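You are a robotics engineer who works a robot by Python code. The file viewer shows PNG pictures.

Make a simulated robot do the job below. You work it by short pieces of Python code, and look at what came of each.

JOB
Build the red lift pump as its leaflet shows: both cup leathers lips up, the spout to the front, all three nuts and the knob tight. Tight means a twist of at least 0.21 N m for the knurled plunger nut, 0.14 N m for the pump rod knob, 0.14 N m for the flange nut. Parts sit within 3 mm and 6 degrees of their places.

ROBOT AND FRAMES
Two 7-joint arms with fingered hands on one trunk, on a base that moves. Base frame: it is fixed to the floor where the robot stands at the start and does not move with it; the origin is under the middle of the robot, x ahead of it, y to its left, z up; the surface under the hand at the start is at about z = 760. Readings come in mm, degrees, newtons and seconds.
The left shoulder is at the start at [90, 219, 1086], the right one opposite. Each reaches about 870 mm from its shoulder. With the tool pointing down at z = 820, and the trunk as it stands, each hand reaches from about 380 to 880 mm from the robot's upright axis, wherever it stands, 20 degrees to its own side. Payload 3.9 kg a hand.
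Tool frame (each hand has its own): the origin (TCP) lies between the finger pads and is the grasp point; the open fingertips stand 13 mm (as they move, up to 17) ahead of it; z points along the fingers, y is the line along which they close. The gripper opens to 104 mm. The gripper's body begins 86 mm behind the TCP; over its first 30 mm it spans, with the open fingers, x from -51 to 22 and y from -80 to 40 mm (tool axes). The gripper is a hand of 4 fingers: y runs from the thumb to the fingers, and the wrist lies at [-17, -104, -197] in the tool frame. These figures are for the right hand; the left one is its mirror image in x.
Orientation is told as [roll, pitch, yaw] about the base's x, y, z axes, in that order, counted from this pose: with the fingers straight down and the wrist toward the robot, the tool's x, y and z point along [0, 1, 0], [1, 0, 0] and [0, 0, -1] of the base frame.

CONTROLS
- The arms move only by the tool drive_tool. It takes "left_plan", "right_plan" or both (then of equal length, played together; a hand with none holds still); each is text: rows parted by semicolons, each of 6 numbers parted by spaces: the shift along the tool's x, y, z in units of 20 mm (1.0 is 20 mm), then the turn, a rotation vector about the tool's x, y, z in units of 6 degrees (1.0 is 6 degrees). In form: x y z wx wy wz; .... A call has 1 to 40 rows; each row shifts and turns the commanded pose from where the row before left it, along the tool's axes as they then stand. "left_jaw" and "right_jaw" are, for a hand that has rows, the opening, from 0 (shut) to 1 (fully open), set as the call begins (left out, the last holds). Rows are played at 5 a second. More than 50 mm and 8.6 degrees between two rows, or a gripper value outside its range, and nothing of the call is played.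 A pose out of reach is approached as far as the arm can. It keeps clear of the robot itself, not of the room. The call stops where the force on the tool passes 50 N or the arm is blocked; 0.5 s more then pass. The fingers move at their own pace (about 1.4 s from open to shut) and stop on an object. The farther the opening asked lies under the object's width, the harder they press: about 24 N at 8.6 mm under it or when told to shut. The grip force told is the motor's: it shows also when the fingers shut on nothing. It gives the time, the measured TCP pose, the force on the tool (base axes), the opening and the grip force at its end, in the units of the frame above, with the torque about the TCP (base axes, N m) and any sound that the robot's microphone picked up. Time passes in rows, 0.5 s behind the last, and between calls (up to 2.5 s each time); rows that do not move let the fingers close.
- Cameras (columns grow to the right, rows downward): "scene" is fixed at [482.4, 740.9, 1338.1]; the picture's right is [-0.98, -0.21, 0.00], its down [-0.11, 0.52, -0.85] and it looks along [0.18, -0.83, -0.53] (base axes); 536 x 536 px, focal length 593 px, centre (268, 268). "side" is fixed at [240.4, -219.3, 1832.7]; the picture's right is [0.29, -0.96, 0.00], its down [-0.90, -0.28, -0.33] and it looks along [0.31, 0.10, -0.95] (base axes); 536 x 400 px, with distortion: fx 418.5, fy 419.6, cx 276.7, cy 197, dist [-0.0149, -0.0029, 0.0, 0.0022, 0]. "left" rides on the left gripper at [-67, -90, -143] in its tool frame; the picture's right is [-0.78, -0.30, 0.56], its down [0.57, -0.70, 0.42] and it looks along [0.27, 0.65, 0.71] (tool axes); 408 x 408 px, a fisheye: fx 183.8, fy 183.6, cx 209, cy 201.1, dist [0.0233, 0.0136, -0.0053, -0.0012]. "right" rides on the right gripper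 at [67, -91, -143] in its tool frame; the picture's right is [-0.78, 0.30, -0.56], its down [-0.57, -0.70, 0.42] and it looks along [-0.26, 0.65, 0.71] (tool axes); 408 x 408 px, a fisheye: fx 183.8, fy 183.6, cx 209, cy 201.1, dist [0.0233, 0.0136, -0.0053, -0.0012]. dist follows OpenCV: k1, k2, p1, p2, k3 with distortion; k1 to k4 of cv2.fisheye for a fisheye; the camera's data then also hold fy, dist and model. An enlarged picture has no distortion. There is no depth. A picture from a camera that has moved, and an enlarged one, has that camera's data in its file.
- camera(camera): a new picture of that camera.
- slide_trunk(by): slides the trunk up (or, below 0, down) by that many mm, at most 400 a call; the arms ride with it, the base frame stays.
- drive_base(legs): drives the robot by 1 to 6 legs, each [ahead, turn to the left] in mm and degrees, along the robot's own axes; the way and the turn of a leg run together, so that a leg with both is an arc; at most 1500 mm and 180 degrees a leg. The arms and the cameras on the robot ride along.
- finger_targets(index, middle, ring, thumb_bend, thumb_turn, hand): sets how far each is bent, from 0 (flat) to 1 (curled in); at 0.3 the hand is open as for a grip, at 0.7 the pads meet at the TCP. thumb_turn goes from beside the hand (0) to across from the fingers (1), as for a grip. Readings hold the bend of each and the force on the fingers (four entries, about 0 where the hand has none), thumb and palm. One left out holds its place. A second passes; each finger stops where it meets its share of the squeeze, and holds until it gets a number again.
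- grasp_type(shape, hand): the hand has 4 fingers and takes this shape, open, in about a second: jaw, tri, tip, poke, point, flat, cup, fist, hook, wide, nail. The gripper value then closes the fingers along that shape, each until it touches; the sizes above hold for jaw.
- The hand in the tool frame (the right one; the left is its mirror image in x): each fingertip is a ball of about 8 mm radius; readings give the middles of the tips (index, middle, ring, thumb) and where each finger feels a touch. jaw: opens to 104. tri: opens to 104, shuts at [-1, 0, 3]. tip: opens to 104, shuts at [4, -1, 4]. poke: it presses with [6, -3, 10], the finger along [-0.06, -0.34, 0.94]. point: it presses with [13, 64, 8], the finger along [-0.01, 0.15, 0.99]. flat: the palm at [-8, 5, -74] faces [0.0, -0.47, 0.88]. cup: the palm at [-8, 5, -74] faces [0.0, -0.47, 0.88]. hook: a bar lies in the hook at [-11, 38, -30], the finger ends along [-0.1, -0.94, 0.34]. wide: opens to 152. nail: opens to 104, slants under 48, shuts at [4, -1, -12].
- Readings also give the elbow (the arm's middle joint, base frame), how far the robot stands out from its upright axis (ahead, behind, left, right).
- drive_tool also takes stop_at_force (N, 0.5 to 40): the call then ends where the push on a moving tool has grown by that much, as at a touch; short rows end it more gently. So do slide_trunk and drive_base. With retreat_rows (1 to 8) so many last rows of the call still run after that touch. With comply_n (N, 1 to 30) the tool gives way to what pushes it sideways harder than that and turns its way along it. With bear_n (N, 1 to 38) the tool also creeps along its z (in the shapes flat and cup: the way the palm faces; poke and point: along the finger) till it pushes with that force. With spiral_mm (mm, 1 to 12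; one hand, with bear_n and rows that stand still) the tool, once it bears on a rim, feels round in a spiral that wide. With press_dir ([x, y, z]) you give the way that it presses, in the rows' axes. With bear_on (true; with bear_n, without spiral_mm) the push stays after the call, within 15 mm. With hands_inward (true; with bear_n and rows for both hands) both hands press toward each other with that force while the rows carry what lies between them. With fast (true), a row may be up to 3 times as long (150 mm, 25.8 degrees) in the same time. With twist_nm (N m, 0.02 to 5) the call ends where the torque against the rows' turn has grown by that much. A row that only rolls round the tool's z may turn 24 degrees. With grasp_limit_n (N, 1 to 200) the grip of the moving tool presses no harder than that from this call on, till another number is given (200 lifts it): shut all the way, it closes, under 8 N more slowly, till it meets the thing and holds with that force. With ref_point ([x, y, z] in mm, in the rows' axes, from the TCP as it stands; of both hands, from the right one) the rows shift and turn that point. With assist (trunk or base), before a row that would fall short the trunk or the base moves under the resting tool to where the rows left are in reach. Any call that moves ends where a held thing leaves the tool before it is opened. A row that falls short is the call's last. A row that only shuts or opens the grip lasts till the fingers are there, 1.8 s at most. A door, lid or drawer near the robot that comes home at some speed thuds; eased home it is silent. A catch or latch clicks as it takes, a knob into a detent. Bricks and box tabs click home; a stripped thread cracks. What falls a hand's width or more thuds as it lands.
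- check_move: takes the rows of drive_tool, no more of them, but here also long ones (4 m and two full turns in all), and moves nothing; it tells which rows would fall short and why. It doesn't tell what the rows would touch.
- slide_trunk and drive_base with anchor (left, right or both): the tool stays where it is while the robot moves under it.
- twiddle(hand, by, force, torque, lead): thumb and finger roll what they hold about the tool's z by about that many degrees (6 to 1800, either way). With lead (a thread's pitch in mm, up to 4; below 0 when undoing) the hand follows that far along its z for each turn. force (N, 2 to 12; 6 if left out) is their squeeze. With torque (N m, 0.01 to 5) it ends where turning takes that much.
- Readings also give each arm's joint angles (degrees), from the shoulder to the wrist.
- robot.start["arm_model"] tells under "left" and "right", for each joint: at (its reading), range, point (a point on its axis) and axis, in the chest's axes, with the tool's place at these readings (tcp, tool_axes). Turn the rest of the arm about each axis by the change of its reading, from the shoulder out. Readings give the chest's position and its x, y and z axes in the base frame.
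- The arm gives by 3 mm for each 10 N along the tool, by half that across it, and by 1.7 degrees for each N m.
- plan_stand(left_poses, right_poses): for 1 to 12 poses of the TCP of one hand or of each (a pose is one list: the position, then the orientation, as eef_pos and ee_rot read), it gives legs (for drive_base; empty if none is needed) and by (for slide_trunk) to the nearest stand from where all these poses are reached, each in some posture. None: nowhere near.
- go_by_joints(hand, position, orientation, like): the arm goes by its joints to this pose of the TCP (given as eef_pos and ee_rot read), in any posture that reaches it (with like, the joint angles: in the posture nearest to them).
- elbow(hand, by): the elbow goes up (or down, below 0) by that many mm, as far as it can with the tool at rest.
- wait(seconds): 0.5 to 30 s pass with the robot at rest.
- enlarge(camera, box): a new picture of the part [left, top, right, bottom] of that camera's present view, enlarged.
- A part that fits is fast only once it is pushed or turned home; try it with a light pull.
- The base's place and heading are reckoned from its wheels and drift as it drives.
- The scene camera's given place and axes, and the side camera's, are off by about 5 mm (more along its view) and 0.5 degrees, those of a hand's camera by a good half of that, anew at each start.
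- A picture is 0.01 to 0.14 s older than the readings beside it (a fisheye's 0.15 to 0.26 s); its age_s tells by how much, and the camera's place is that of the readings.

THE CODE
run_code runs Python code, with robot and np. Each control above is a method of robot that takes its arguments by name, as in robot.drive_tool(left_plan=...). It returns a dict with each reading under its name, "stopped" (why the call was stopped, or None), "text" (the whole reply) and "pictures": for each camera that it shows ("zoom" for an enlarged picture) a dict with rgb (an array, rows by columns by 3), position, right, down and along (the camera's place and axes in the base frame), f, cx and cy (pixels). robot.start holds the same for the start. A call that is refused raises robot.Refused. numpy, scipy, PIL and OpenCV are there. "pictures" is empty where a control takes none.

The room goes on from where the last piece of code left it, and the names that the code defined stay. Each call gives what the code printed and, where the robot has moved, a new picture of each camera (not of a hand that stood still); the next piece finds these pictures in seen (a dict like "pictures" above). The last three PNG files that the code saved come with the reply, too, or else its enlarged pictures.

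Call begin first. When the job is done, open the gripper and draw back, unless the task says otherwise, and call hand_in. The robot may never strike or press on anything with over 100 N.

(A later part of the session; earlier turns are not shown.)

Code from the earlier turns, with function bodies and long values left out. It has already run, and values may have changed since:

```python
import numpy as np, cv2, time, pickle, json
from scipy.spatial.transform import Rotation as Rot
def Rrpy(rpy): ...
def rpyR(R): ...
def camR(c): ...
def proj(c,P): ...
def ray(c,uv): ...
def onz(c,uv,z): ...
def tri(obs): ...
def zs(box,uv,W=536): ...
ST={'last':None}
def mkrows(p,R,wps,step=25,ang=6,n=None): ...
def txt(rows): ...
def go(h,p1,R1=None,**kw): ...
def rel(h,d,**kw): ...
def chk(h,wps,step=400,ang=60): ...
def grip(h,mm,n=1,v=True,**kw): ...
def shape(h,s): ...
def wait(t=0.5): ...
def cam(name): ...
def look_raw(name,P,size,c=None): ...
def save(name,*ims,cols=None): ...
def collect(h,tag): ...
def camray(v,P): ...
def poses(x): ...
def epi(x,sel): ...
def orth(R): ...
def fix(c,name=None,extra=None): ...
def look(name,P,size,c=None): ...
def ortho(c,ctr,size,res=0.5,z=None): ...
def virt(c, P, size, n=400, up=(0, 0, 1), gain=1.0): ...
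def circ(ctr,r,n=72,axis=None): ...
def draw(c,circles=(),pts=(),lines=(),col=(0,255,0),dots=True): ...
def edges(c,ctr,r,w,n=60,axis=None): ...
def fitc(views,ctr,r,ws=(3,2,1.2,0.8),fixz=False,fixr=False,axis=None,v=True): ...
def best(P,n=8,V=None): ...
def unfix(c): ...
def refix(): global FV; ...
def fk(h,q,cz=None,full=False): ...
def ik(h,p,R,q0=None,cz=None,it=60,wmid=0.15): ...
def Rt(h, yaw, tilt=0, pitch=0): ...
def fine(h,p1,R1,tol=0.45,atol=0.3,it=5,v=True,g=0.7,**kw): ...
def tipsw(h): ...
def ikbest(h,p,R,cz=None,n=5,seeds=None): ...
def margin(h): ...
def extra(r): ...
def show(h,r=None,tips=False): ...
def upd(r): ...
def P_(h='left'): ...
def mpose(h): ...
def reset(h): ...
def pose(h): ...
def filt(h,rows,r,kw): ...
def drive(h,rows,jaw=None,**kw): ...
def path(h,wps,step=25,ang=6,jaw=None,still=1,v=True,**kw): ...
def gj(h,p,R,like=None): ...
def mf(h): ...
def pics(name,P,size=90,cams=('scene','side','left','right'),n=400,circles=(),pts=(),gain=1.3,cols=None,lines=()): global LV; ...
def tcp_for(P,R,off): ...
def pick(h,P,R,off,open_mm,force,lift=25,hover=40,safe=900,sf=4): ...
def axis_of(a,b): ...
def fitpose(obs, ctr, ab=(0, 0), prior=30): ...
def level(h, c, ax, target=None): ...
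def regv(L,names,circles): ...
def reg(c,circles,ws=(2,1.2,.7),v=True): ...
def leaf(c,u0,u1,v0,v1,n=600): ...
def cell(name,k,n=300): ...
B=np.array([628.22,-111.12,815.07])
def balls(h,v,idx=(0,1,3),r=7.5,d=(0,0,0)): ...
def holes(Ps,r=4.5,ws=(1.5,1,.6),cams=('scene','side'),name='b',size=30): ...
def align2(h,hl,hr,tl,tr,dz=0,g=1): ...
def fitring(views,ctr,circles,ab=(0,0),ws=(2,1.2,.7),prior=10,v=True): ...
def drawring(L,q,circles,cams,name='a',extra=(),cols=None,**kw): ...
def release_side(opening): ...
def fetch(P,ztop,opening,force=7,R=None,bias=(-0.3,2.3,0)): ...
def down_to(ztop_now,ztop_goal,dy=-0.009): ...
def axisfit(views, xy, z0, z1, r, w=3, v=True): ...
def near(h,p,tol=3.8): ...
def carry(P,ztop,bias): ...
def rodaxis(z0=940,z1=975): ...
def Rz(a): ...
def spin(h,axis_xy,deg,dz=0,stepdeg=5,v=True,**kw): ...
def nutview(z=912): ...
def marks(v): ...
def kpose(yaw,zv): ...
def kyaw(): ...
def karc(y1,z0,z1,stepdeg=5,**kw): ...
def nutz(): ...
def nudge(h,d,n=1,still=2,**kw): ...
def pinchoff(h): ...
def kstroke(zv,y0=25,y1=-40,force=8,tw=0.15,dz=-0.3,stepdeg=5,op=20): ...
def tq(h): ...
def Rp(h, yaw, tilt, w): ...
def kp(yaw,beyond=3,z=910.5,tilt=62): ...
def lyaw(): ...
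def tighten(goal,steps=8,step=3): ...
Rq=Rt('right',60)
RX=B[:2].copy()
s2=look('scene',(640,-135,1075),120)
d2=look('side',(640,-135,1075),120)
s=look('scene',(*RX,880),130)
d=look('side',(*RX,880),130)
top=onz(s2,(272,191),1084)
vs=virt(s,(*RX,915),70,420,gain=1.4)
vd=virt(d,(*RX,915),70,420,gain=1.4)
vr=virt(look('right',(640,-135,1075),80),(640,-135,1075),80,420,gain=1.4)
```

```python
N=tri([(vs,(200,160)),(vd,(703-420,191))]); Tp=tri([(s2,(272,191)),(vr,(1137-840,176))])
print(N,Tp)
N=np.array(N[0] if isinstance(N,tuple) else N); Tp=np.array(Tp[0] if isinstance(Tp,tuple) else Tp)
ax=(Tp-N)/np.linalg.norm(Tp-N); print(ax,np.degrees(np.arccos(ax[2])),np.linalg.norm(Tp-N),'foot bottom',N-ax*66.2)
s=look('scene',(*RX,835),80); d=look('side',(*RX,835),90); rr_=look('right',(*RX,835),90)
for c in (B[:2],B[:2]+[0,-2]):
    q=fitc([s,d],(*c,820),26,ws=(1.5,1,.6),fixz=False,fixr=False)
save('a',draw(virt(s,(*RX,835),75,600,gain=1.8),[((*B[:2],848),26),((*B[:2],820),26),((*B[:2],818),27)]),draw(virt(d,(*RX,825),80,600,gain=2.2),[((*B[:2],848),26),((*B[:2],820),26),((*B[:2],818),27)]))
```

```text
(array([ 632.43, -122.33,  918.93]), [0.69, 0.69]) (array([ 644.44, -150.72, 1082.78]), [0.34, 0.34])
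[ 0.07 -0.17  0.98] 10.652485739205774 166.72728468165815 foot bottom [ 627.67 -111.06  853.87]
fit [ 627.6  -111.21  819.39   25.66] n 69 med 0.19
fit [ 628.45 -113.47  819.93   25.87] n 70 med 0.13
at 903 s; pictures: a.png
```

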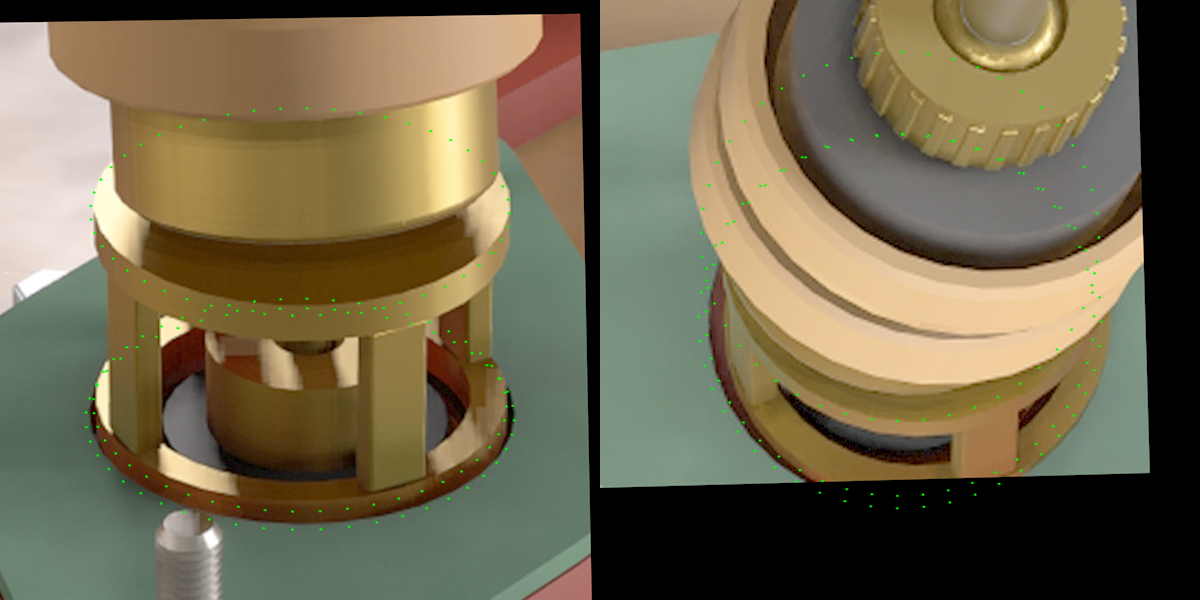

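```python
v=np.cross([0,0,1.],ax); Rc=Rot.from_rotvec(v/np.linalg.norm(v)*np.arcsin(np.linalg.norm(v))).as_matrix()
Rtq=Rc@Rq
grip('right',42,v=False)
offt=np.array([-1,1.5,0])
w=[(tcp_for(Tp+ax*55,Rtq,offt),Rtq),(tcp_for(Tp+ax*25,Rtq,offt),Rtq)]
path('right',w,step=12)
go('right',tcp_for(Tp-ax*40,Rtq,offt),Rtq,step=8,stop_at_force=1.5)
V=pics('a',Tp-ax*40,90,cams=('scene','right'),n=450)
```

```text
r t=905.6 p=[644.7, -156.1, 1106.4] rpy=[8.7, -6.5, 59.7] F=[0.0, 1.0, 0.0] T=[0.0, 0.01, 0.0] w=39.3 g=0.1 ff=[0.1, 0.1, 0.1, 0.1, 0.0, 0.1] j6:34
r t=908.7 p=[639.6, -144.3, 1042.4] rpy=[8.7, -6.5, 59.7] F=[0.2, 0.2, 0.0] T=[-0.03, -0.01, 0.03] w=39.3 g=0.2 ff=[0.1, 0.0, 0.0, 0.0, 0.0, 0.1] j6:40
at 909 s; pictures: scene, right, side, a.png
```

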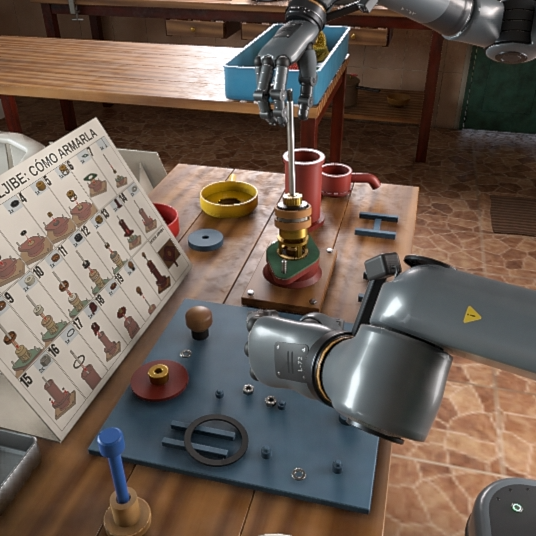

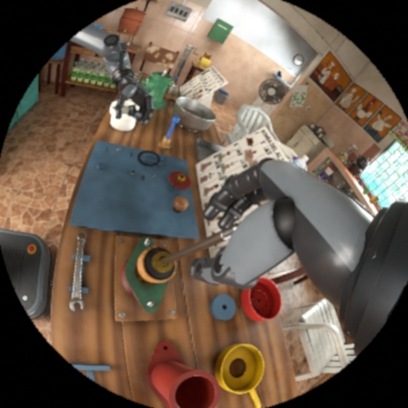

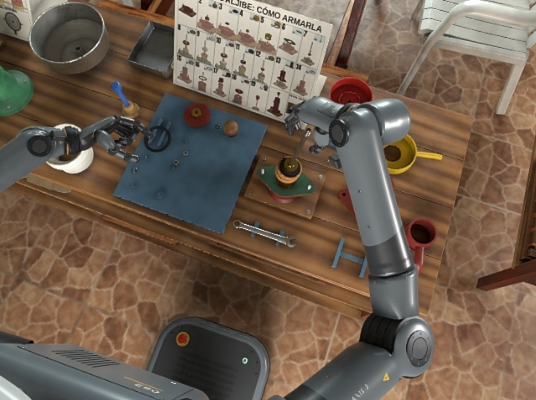

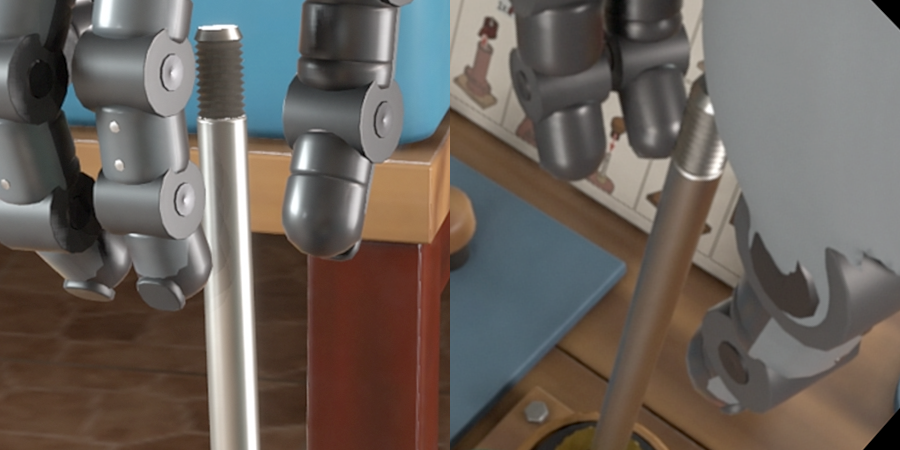

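```python
CGc=np.array([628.45,-113.47])
grip('right',16,n=2,v=False); grip('right',0,n=3,grasp_limit_n=9); print(ST['last'].get('right_touch'))
p,R=pose('right')
rel('right',(0,0,5),step=2.5); print(mf('right'))
go('right',tcp_for((*CGc,1054),Rq,offt),Rq,step=5,ang=1.8,still=3); print(mf('right'))
RX=CGc.copy()
a=rodaxis(925,950); b=rodaxis(985,1015)
foot=a+(a-b+[0,-0.25])*(937-850)/63.; print(foot)
V=pics('a',(*RX,860),110,cams=('scene','side'),n=450)
```

```text
r t=911.5 p=[639.5, -144.4, 1042.0] rpy=[8.7, -6.5, 59.7] F=[0.6, -0.5, -1.1] T=[0.0, -0.03, -0.01] w=1.1 g=6.8 ff=[2.2, 3.7, 0.0, 0.0, 5.4, 0.0] j6:40
   tips=[[7.3, 5.9, 4.1], [-10.9, 9.5, 3.6], [-30.1, -6.5, -58.5], [-0.4, -9.6, 3.0]] bend=[0.7, 0.69, 0.98, 0.69, 1.0]
[[1.7, 2.8, 4.2], [-6.9, 5.2, 3.0], None, [-1.3, -2.6, 3.2]]
  >> stopped in row 3 (right hand): the held thing left the tool; the commanded pose is now the measured one
r t=913.2 p=[641.2, -143.9, 1047.6] rpy=[8.6, -6.4, 59.3] F=[0.2, 1.2, 0.6] T=[0.0, -0.03, 0.01] w=0.0 g=6.8 ff=[1.3, 1.4, 0.1, 0.1, 0.1, 0.2] j6:40 STOP=stopped in row 3 (right hand): the held thing left the tool; the commanded pose is now the measured one
[-0.15, 0.21, 0.03]
  >> stopped in row 2 (right hand): the held thing left the tool; the commanded pose is now the measured one
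r t=913.9 p=[640.7, -143.6, 1047.8] rpy=[8.9, -6.5, 59.2] F=[0.2, 0.5, 0.4] T=[0.02, -0.03, 0.0] w=0.0 g=9.3 ff=[1.0, 0.6, 0.1, 0.0, 0.0, 0.0] j6:40 STOP=stopped in row 2 (right hand): the held thing left the tool; the commanded pose is now the measured one
[-0.15, 0.21, 0.03]
axis [ 627.14 -110.77] [ 0.85 -2.95]
axis [ 631.58 -115.51] [-2.75  2.8 ]
[ 621.   -104.57]
at 914 s; pictures: scene, right, side, a.png
```

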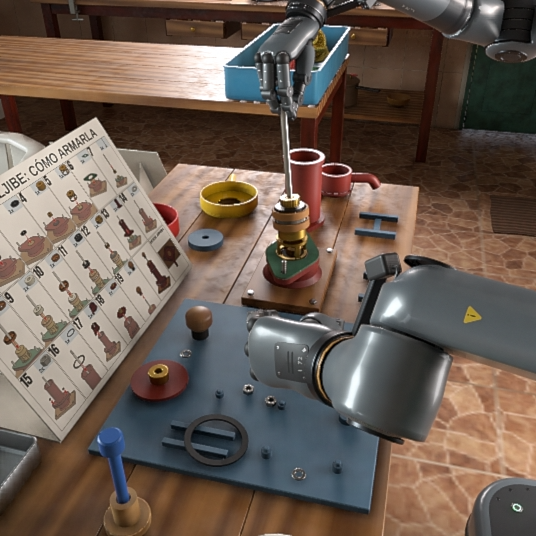

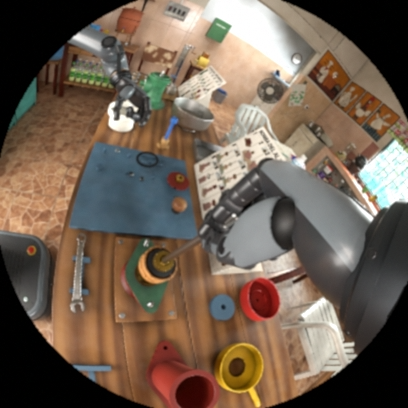

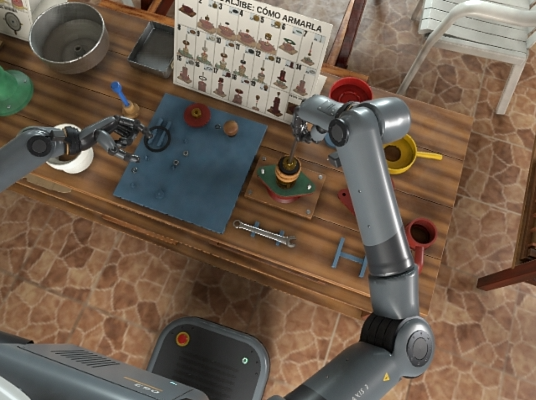

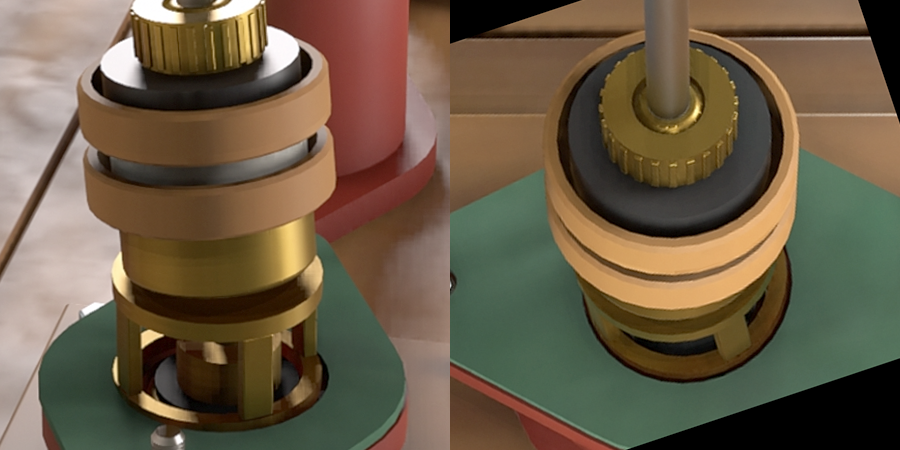

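```python
print(ST['last'].get('right_touch'),ST['last']['right_fingertips'])
V=pics('a',(650,-138,1045),110,cams=('scene','side','right','left'),n=500,cols=2)
V2=pics('b',(*RX,918),70,cams=('scene','side'),n=420)
```

```text
[[3.8, 15.0, -13.2], [-5.7, 16.3, -7.3], None, None] [[6.5, 5.1, 3.1], [-11.3, 2.7, 2.0], [-29.6, -5.1, -63.3], [0.2, -0.9, 1.0]]
at 914 s; pictures: a.png, b.png
```

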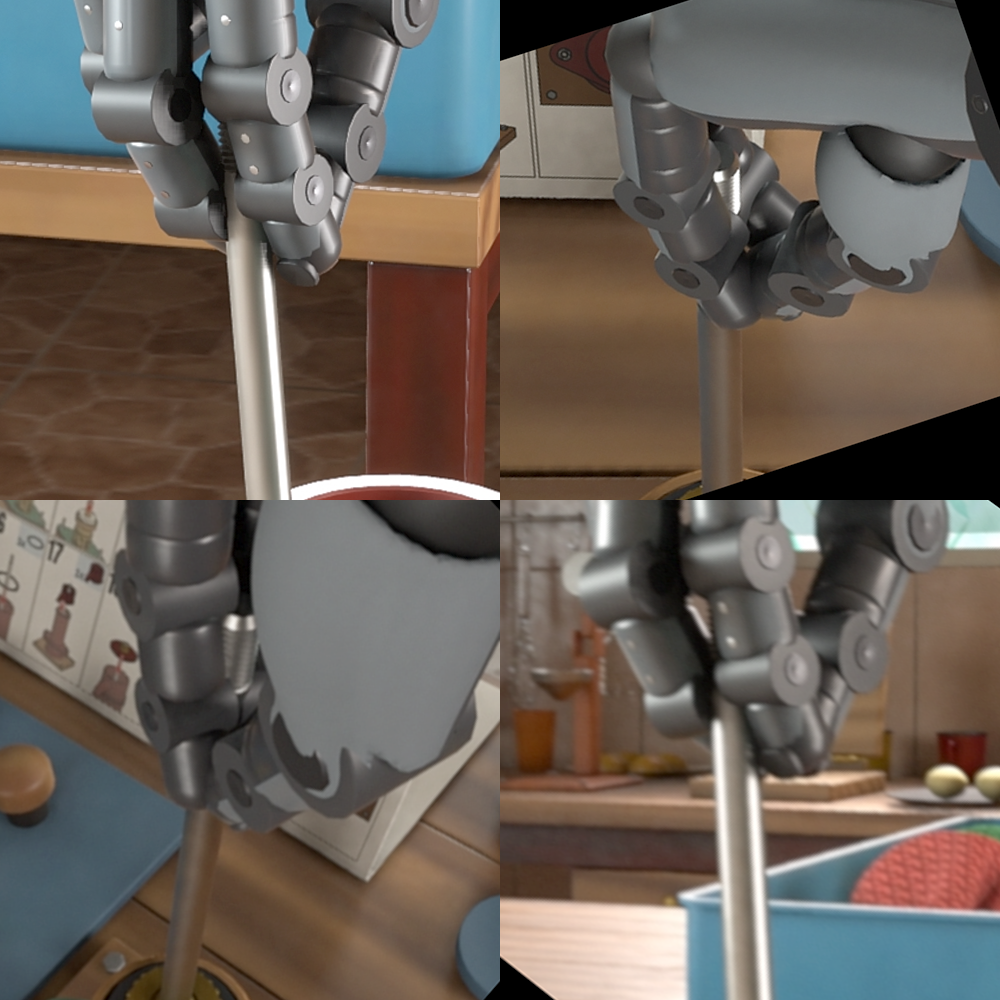

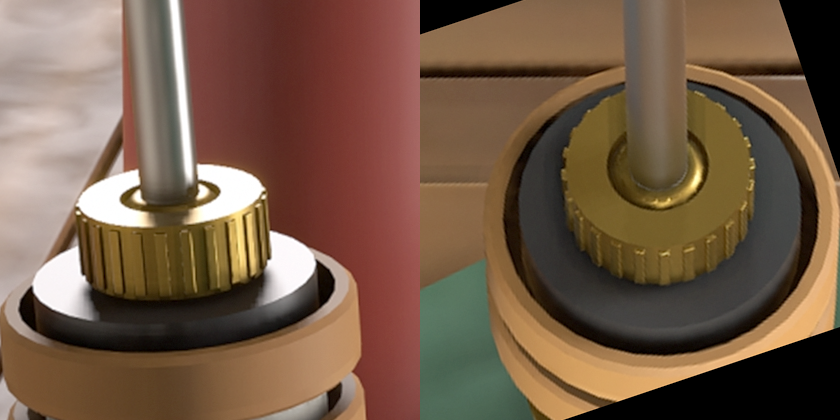

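```python
N,e=tri([(V2['vscene'],(171,196)),(V2['vside'],(237,160))]); print(N,e)
p,R=pose('right'); Hh=p+R@np.array([-1,15.6,-10]); print(Hh)
ax=(Hh-N)/np.linalg.norm(Hh-N); print(ax,np.degrees(np.arccos(ax[2])),'foot bottom',N-ax*66.2,'pin',N-ax*71)
s=look('scene',(*RX,835),90); d=look('side',(*RX,825),110)
for c in (B[:2],B[:2]+[0,-2],B[:2]+[1,0]):
    q=fitc([s,d],(*c,820),25.9,ws=(1.5,1,.6),fixz=True,fixr=True)
save('a',draw(virt(s,(*RX,838),75,600,gain=1.8),[((*q[:2],848),26),((*q[:2],820),26)]),draw(virt(d,(*RX,825),80,600,gain=2.2),[((*q[:2],848),26),((*q[:2],820),26)]))
```

```text
[ 636.48 -118.03  918.11] [0.7, 0.7]
[ 650.25 -132.53 1059.23]
[ 0.1  -0.1   0.99] 8.064286404750064 foot bottom [ 630.08 -111.3   852.57] pin [ 629.62 -110.81  847.81]
fit [ 628.69 -111.18  820.     25.9 ] n 73 med 0.24
fit [ 627.66 -112.5   820.     25.9 ] n 69 med 0.19
fit [ 629.16 -111.89  820.     25.9 ] n 74 med 0.23
at 914 s; pictures: a.png
```

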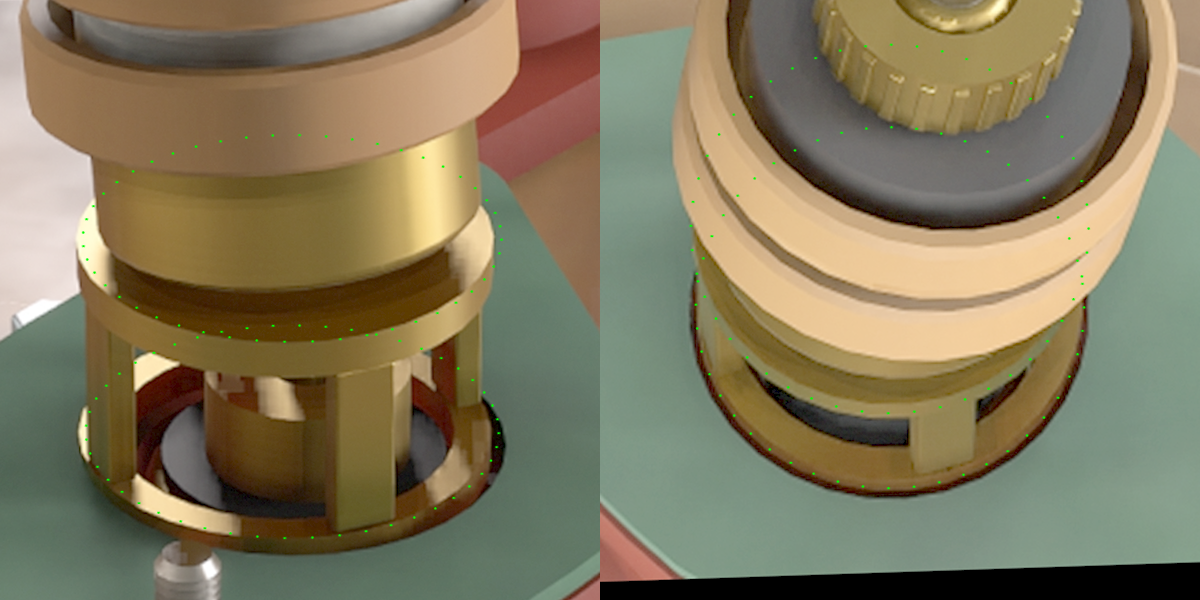

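```python
reset('right'); p,R=pose('right'); oH=np.array([-1,15.6,-10]); H0=p+R@oH; H1=np.array([629.9,-111.4,H0[2]+0.5])
from scipy.spatial.transform import Slerp
sl=Slerp([0,1],Rot.from_matrix([R,Rq]))
def stepto(f):
    Rr_=sl(f).as_matrix(); r=go('right',tcp_for(H0+(H1-H0)*f,Rr_,oH),Rr_,step=3,ang=1.5,still=2); print(ST['last'].get('right_touch'),mf('right')); return r
r=stepto(0.5)
V=pics('a',(*RX,860),110,cams=('scene','side'),n=450)
```

```text
r t=915.5 p=[631.3, -134.0, 1048.8] rpy=[4.2, -3.1, 59.7] F=[-0.8, -0.6, -0.1] T=[0.01, -0.05, 0.0] w=0.0 g=8.8 ff=[1.3, 0.6, 0.1, 0.1, 0.1, 0.0] j6:40
[[4.6, 22.4, -25.2], [-4.3, 22.5, -14.0], None, None] [-0.54, 0.12, -0.32]
at 915 s; pictures: scene, right, side, a.png
```

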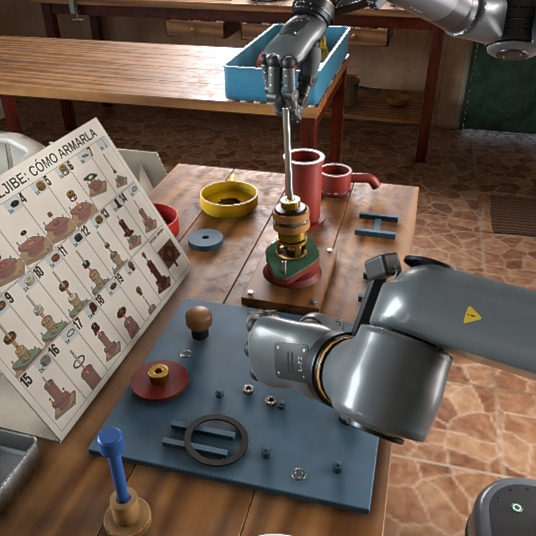

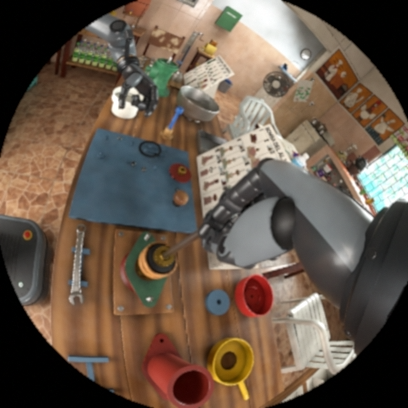

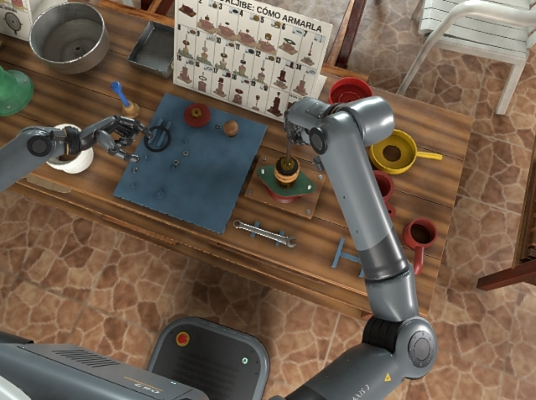

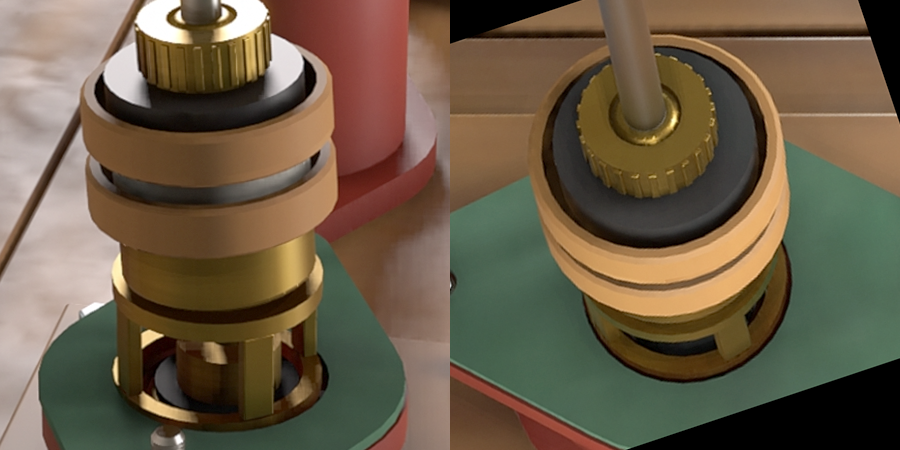

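```python
p,R=pose('right'); oH=np.array([0,22.5,-20]); H0=p+R@oH; H1=np.array([629.9,-111.4,H0[2]+0.3]); print(H0)
sl=Slerp([0,1],Rot.from_matrix([R,Rq]))
r=stepto(1.0)
RX=np.array([629.9,-111.4])
a=rodaxis(925,950); b=rodaxis(985,1015)
V=pics('a',(*RX,860),110,cams=('scene','side'),n=450); V=pics('b',(*RX,1055),100,cams=('scene','left','right'),n=400)
```

```text
[ 643.22 -116.33 1069.92]
r t=916.9 p=[619.4, -131.9, 1048.9] rpy=[-0.2, -0.1, 59.8] F=[-0.2, -0.4, 0.1] T=[0.02, -0.02, 0.01] w=0.0 g=9.2 ff=[1.2, 0.7, 0.0, 0.0, 0.0, 0.0] j6:40
[[5.0, 21.3, -14.7], [-4.3, 23.3, -13.8], None, None] [-0.54, 0.0, 0.24]
axis [ 630.12 -110.92] [-0.3 -0.4]
axis [ 630.33 -110.92] [-0.5  -0.35]
at 917 s; pictures: scene, right, side, a.png, b.png
```

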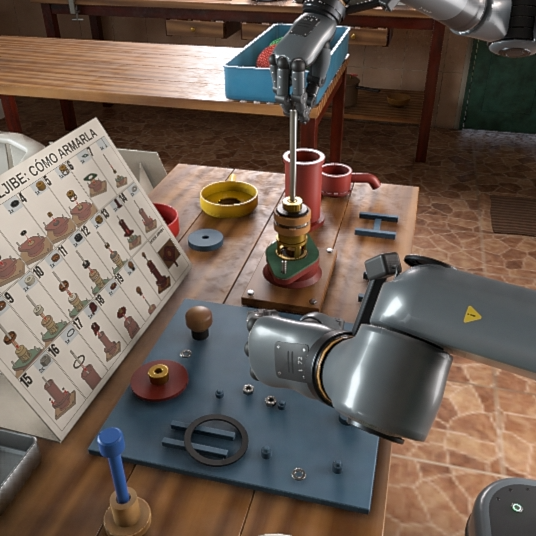

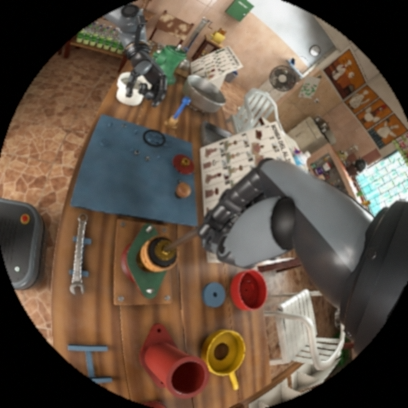

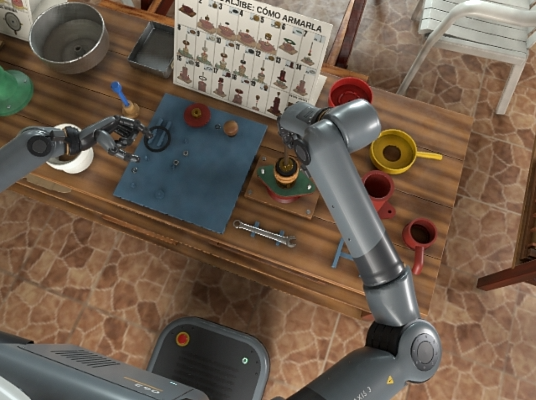

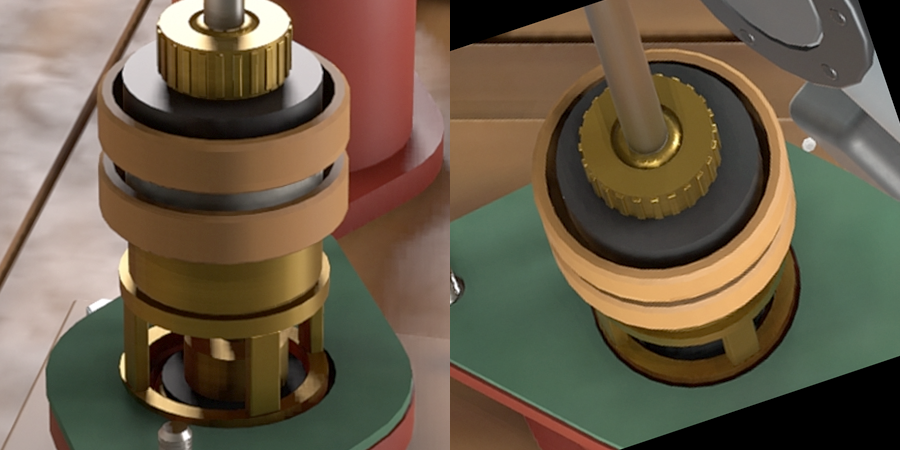

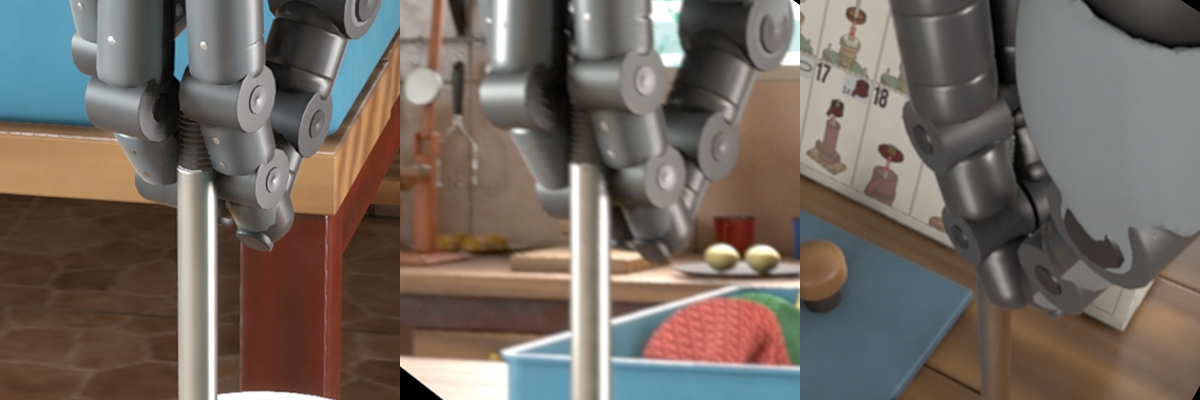

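```python
r=rel('right',(0,0,25),step=3,stop_at_force=3); print(mf('right'),ST['last'].get('right_touch'))
if r['stopped']: reset('right')
r=rel('right',(0,0,45),step=5,stop_at_force=3); print(mf('right'),ST['last'].get('right_touch'))
a=rodaxis(925,950); b=rodaxis(1020,1055)
V=pics('a',(*RX,860),110,cams=('scene','side'),n=450)
```

```text
r t=919.2 p=[618.0, -132.6, 1076.2] rpy=[-0.2, -0.1, 59.8] F=[-0.5, 0.9, 0.4] T=[-0.03, 0.02, 0.0] w=0.0 g=8.6 ff=[0.0, 0.0, 0.0, 0.0, 0.0, 0.1] j6:37
[-0.54, 0.0, 0.24] [[5.0, 21.3, -14.7], [-4.3, 23.3, -13.8], None, None]
r t=921.5 p=[619.2, -131.6, 1119.3] rpy=[-0.2, -0.1, 59.7] F=[-0.5, -0.3, 0.6] T=[0.01, 0.03, -0.01] w=0.0 g=8.8 ff=[0.0, 0.1, 0.0, 0.0, 0.1, 0.1] j6:33
[-0.54, 0.0, 0.24] [[5.0, 21.3, -14.7], [-4.3, 23.3, -13.8], None, None]
axis [ 629.91 -111.14] [-0.05 -0.25]
axis [ 629.87 -111.51] [0.05 0.1 ]
at 921 s; pictures: scene, right, side, a.png
```

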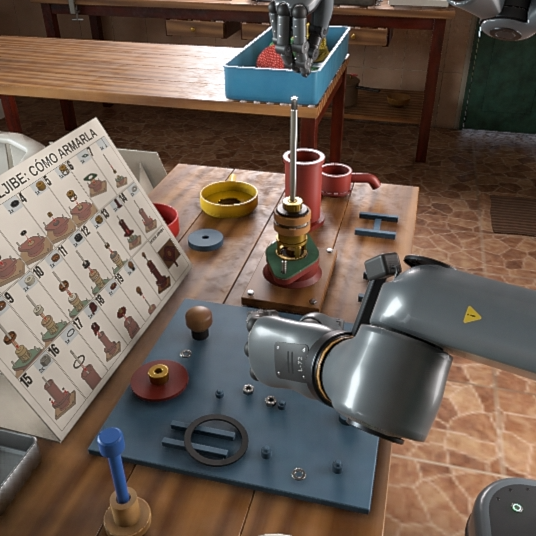

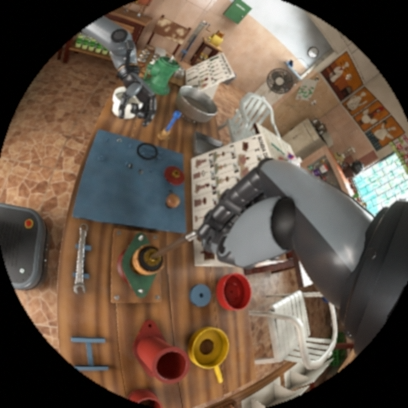

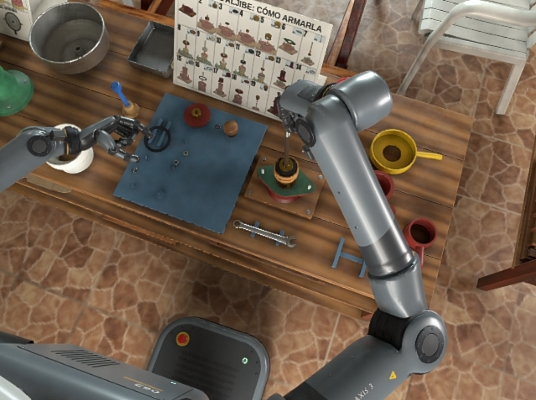

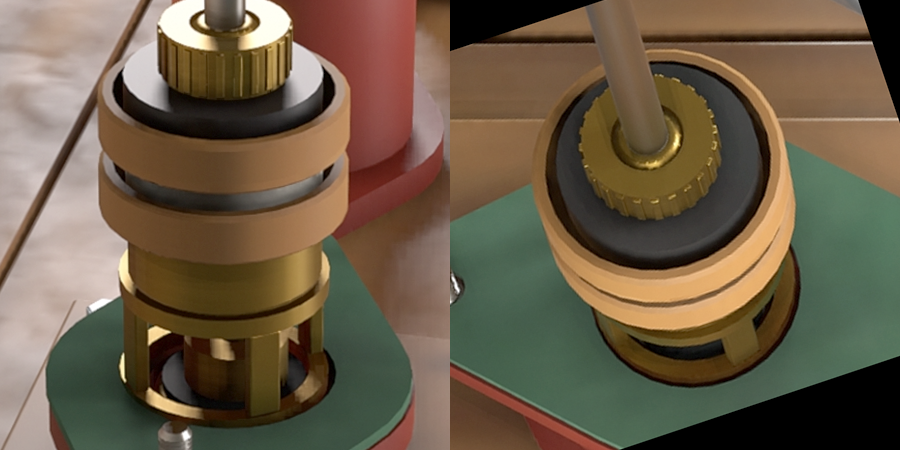

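```python
RX=np.array([629.9,-111.25])
oP=np.array([-8,5,-74.])
for yaw in (30,45,60,75):
    Rh=Rrpy(0,-28.1,yaw) if Rrpy.__code__.co_argcount>=3 else Rrpy((0,-28.1,yaw)); print(yaw,(Rh@np.array([0,-.47,.88])).round(2),[(round(m),q.round(),el.round()) for m,q,el in ikbest('right',tcp_for((*RX,1083),Rh,oP),Rh)[:2]])
rel('right',(0,-40,40),step=20,v=False)
shape('right','flat'); show('right',tips=True)
```

```text
30 [-0. -0. -1.] [(34, array([  67.,   69.,  -71.,  100., -130.,   21., -137.]), array([ 277., -440., 1232.])), (33, array([ 22.,  23., -20., 111.,  26., -55.,   7.]), array([ 211., -317.,  986.]))]
45 [-0. -0. -1.] [(35, array([ 25.,  31., -19., 109.,  52., -53.,  -9.]), array([ 224., -353., 1012.])), (35, array([ 28.,  41., -26., 109.,  55., -45.,  -2.]), array([ 230., -389., 1043.]))]
60 [-0. -0. -1.] [(47, array([ 37.,  47., -32.,  81., -73.,  45., 125.]), array([ 259., -403., 1086.])), (42, array([ 31.,  37., -19., 102.,  77., -55., -29.]), array([ 245., -372., 1041.]))]
75 [-0. -0. -1.] [(54, array([ 42.,  43., -32.,  70., -65.,  61., 109.]), array([ 281., -380., 1088.])), (49, array([ 37.,  38., -19.,  92.,  95., -66., -47.]), array([ 271., -368., 1064.]))]
r t=923.3 p=[618.7, -170.6, 1160.1] rpy=[-0.2, -0.1, 59.8] F=[0.5, -0.2, -0.3] T=[-0.01, 0.01, 0.0] w=95.9 g=0.0 ff=[0.0, 0.1, 0.0, 0.0, 0.0, 0.0] j6:28
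   tips=[[15.6, 92.5, -22.2], [-10.7, 97.2, -11.4], [-39.0, 86.3, -14.2], [45.1, 53.9, -43.9]] bend=[0.02, 0.05, 0.09, 0.33, 0.07]
at 923 s; pictures: scene, right, side
```

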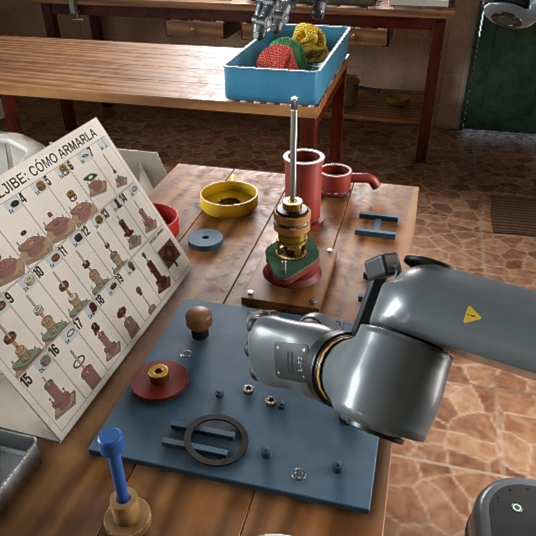

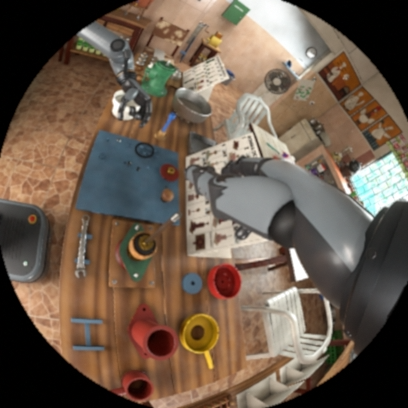

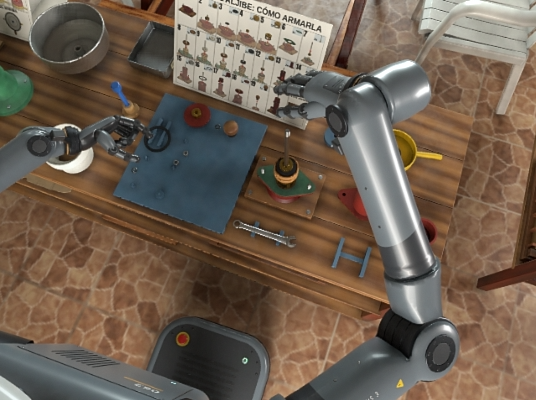

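```python
Rh=Rot.from_euler('z',60,degrees=True).as_matrix()@Rot.from_euler('y',-28.1,degrees=True).as_matrix()@Rt('right',0); print(rpyR(Rh))
path('right',[(tcp_for((RX[0],RX[1]-20,1190),Rh,oP),Rh),(tcp_for((*RX,1150),Rh,oP),Rh)],step=20,v=False)
go('right',tcp_for((*RX,1108),Rh,oP),Rh,step=8,stop_at_force=1.5)
print(ST['last']['right_joint angles'],ST['last']['right_elbow'])
V=pics('a',(*RX,1095),180,cams=('scene','left','right'),n=450)
```

```text
[  0.  -28.1  60. ]
r t=927.5 p=[637.8, -81.3, 1039.5] rpy=[0.1, -27.9, 60.1] F=[-0.3, -0.2, 0.1] T=[-0.01, 0.01, 0.03] w=95.9 g=0.1 ff=[0.0, 0.0, 0.0, 0.0, 0.0, 0.1] j4:40
[34.5, 43.7, -22.7, 103.6, 81.8, -52.1, -24.7] [255.5, -395.1, 1071.5]
at 927 s; pictures: scene, right, side, a.png
```

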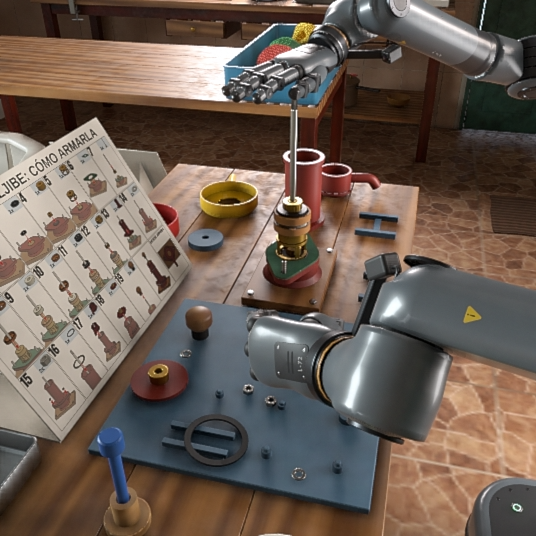

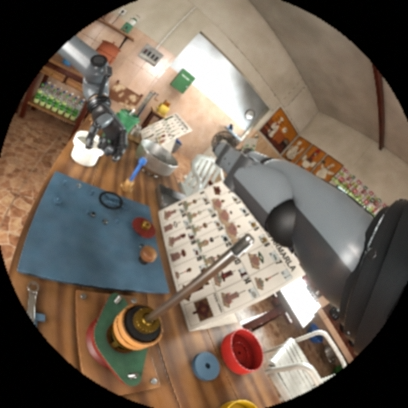

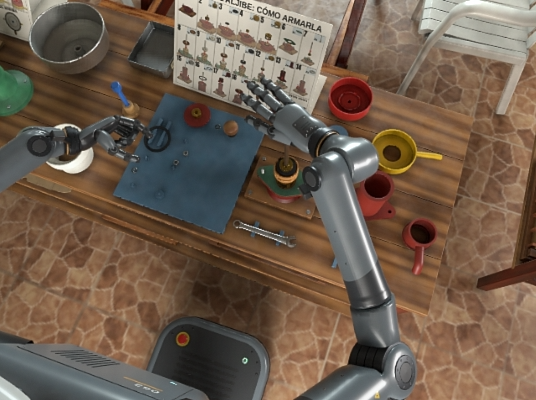

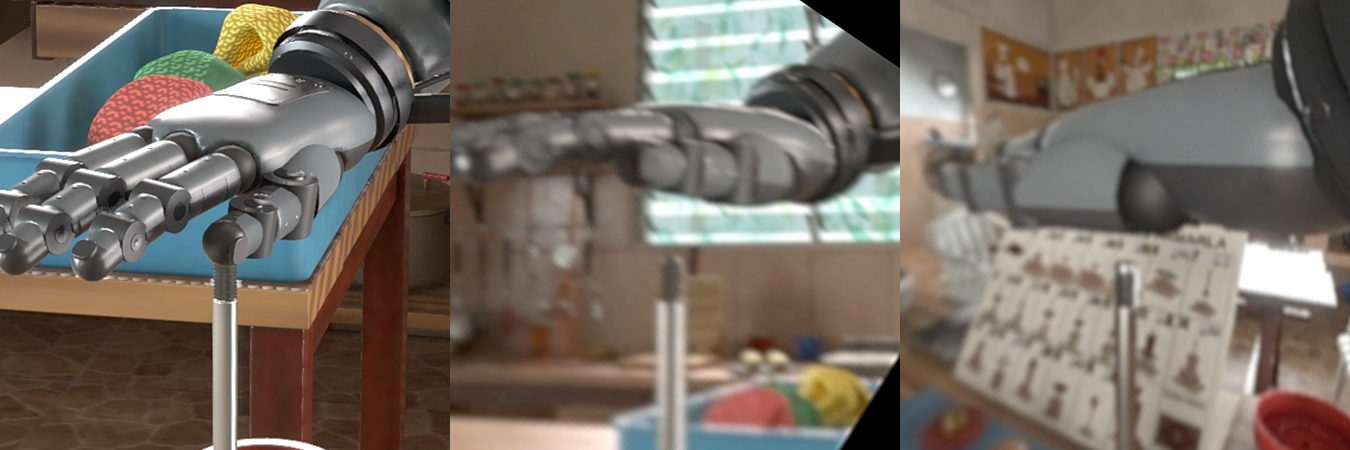

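```python
r=go('right',tcp_for((*RX,1076),Rh,oP),Rh,step=3,stop_at_force=2.5)
r=wait(0.6); show('right'); print(mf('right'), r.get('right_touch')); p,R=pose('right'); print(p+R@oP)
a=rodaxis(925,950); b=rodaxis(1020,1055)
V=pics('a',(*RX,1085),120,cams=('scene','left','right'),n=400)
```

```text
r t=930.2 p=[638.4, -82.3, 1009.1] rpy=[0.2, -28.0, 60.1] F=[0.2, 0.4, 0.3] T=[-0.03, -0.01, 0.04] w=95.9 g=0.0 ff=[0.0, 0.0, 0.0, 0.0, 0.0, 0.5] j4:42
r t=930.8 p=[638.4, -82.5, 1009.1] rpy=[0.0, -27.9, 60.2] F=[-0.3, 0.1, 0.1] T=[-0.05, -0.01, 0.04] w=95.9 g=0.0 ff=[0.0, 0.1, 0.0, 0.0, 0.0, 0.4] j4:42
[-0.2, 0.6, 0.11] None
[ 630.14 -111.71 1076.24]
axis [ 629.9  -111.25] [-0. -0.]
axis [ 629.98 -112.32] [0.1  1.05]
at 931 s; pictures: scene, right, side, a.png
```

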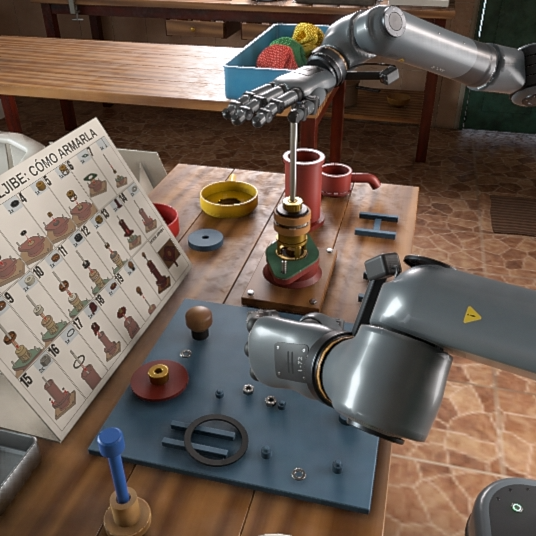

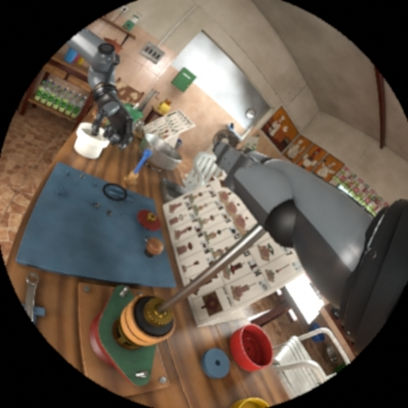

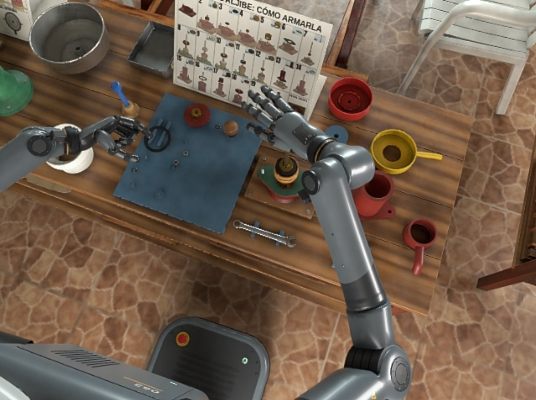

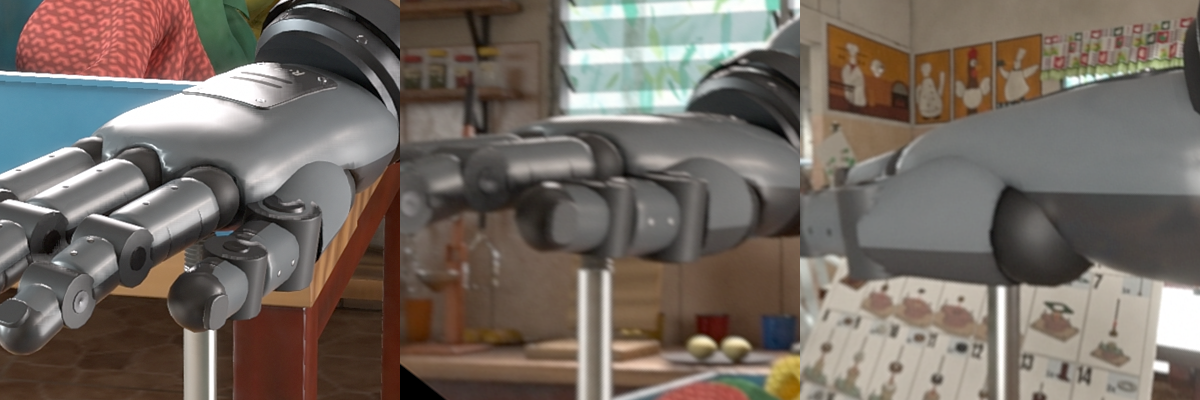

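```python
for i in range(4):
    r=nudge('right',(0,0,-1),still=3); print(mf('right'), r['right_torque'], r['right_finger forces'], r.get('right_touch'))
    b=rodaxis(1020,1050)
    if np.linalg.norm(b-RX)>2.5 or mf('right')[2]>10: break
V=pics('a',(*RX,1085),120,cams=('scene','left','right'),n=400)
```

```text
[0.19, 0.37, 1.15] [-0.06, 0.05, 0.05] [0.1, 0.0, 0.0, 0.0, 0.0, 1.5] None
axis [ 629.69 -113.02] [0.5  1.65]
[0.51, 0.49, 2.78] [-0.06, 0.06, 0.03] [0.0, 0.0, 0.1, 0.0, 0.0, 2.5] None
axis [ 629.23 -109.98] [ 0.45 -1.4 ]
[0.48, 0.19, 3.94] [-0.15, 0.05, 0.03] [0.0, 0.0, 0.1, 0.1, 0.0, 3.4] None
axis [ 629.32 -111.1 ] [ 0.55 -0.3 ]
[0.86, 0.36, 3.28] [-0.08, 0.03, 0.02] [0.1, 0.0, 0.1, 0.1, 0.0, 2.3] None
axis [ 628.42 -108.81] [ 1.05 -2.75]
at 934 s; pictures: scene, right, side, a.png
```

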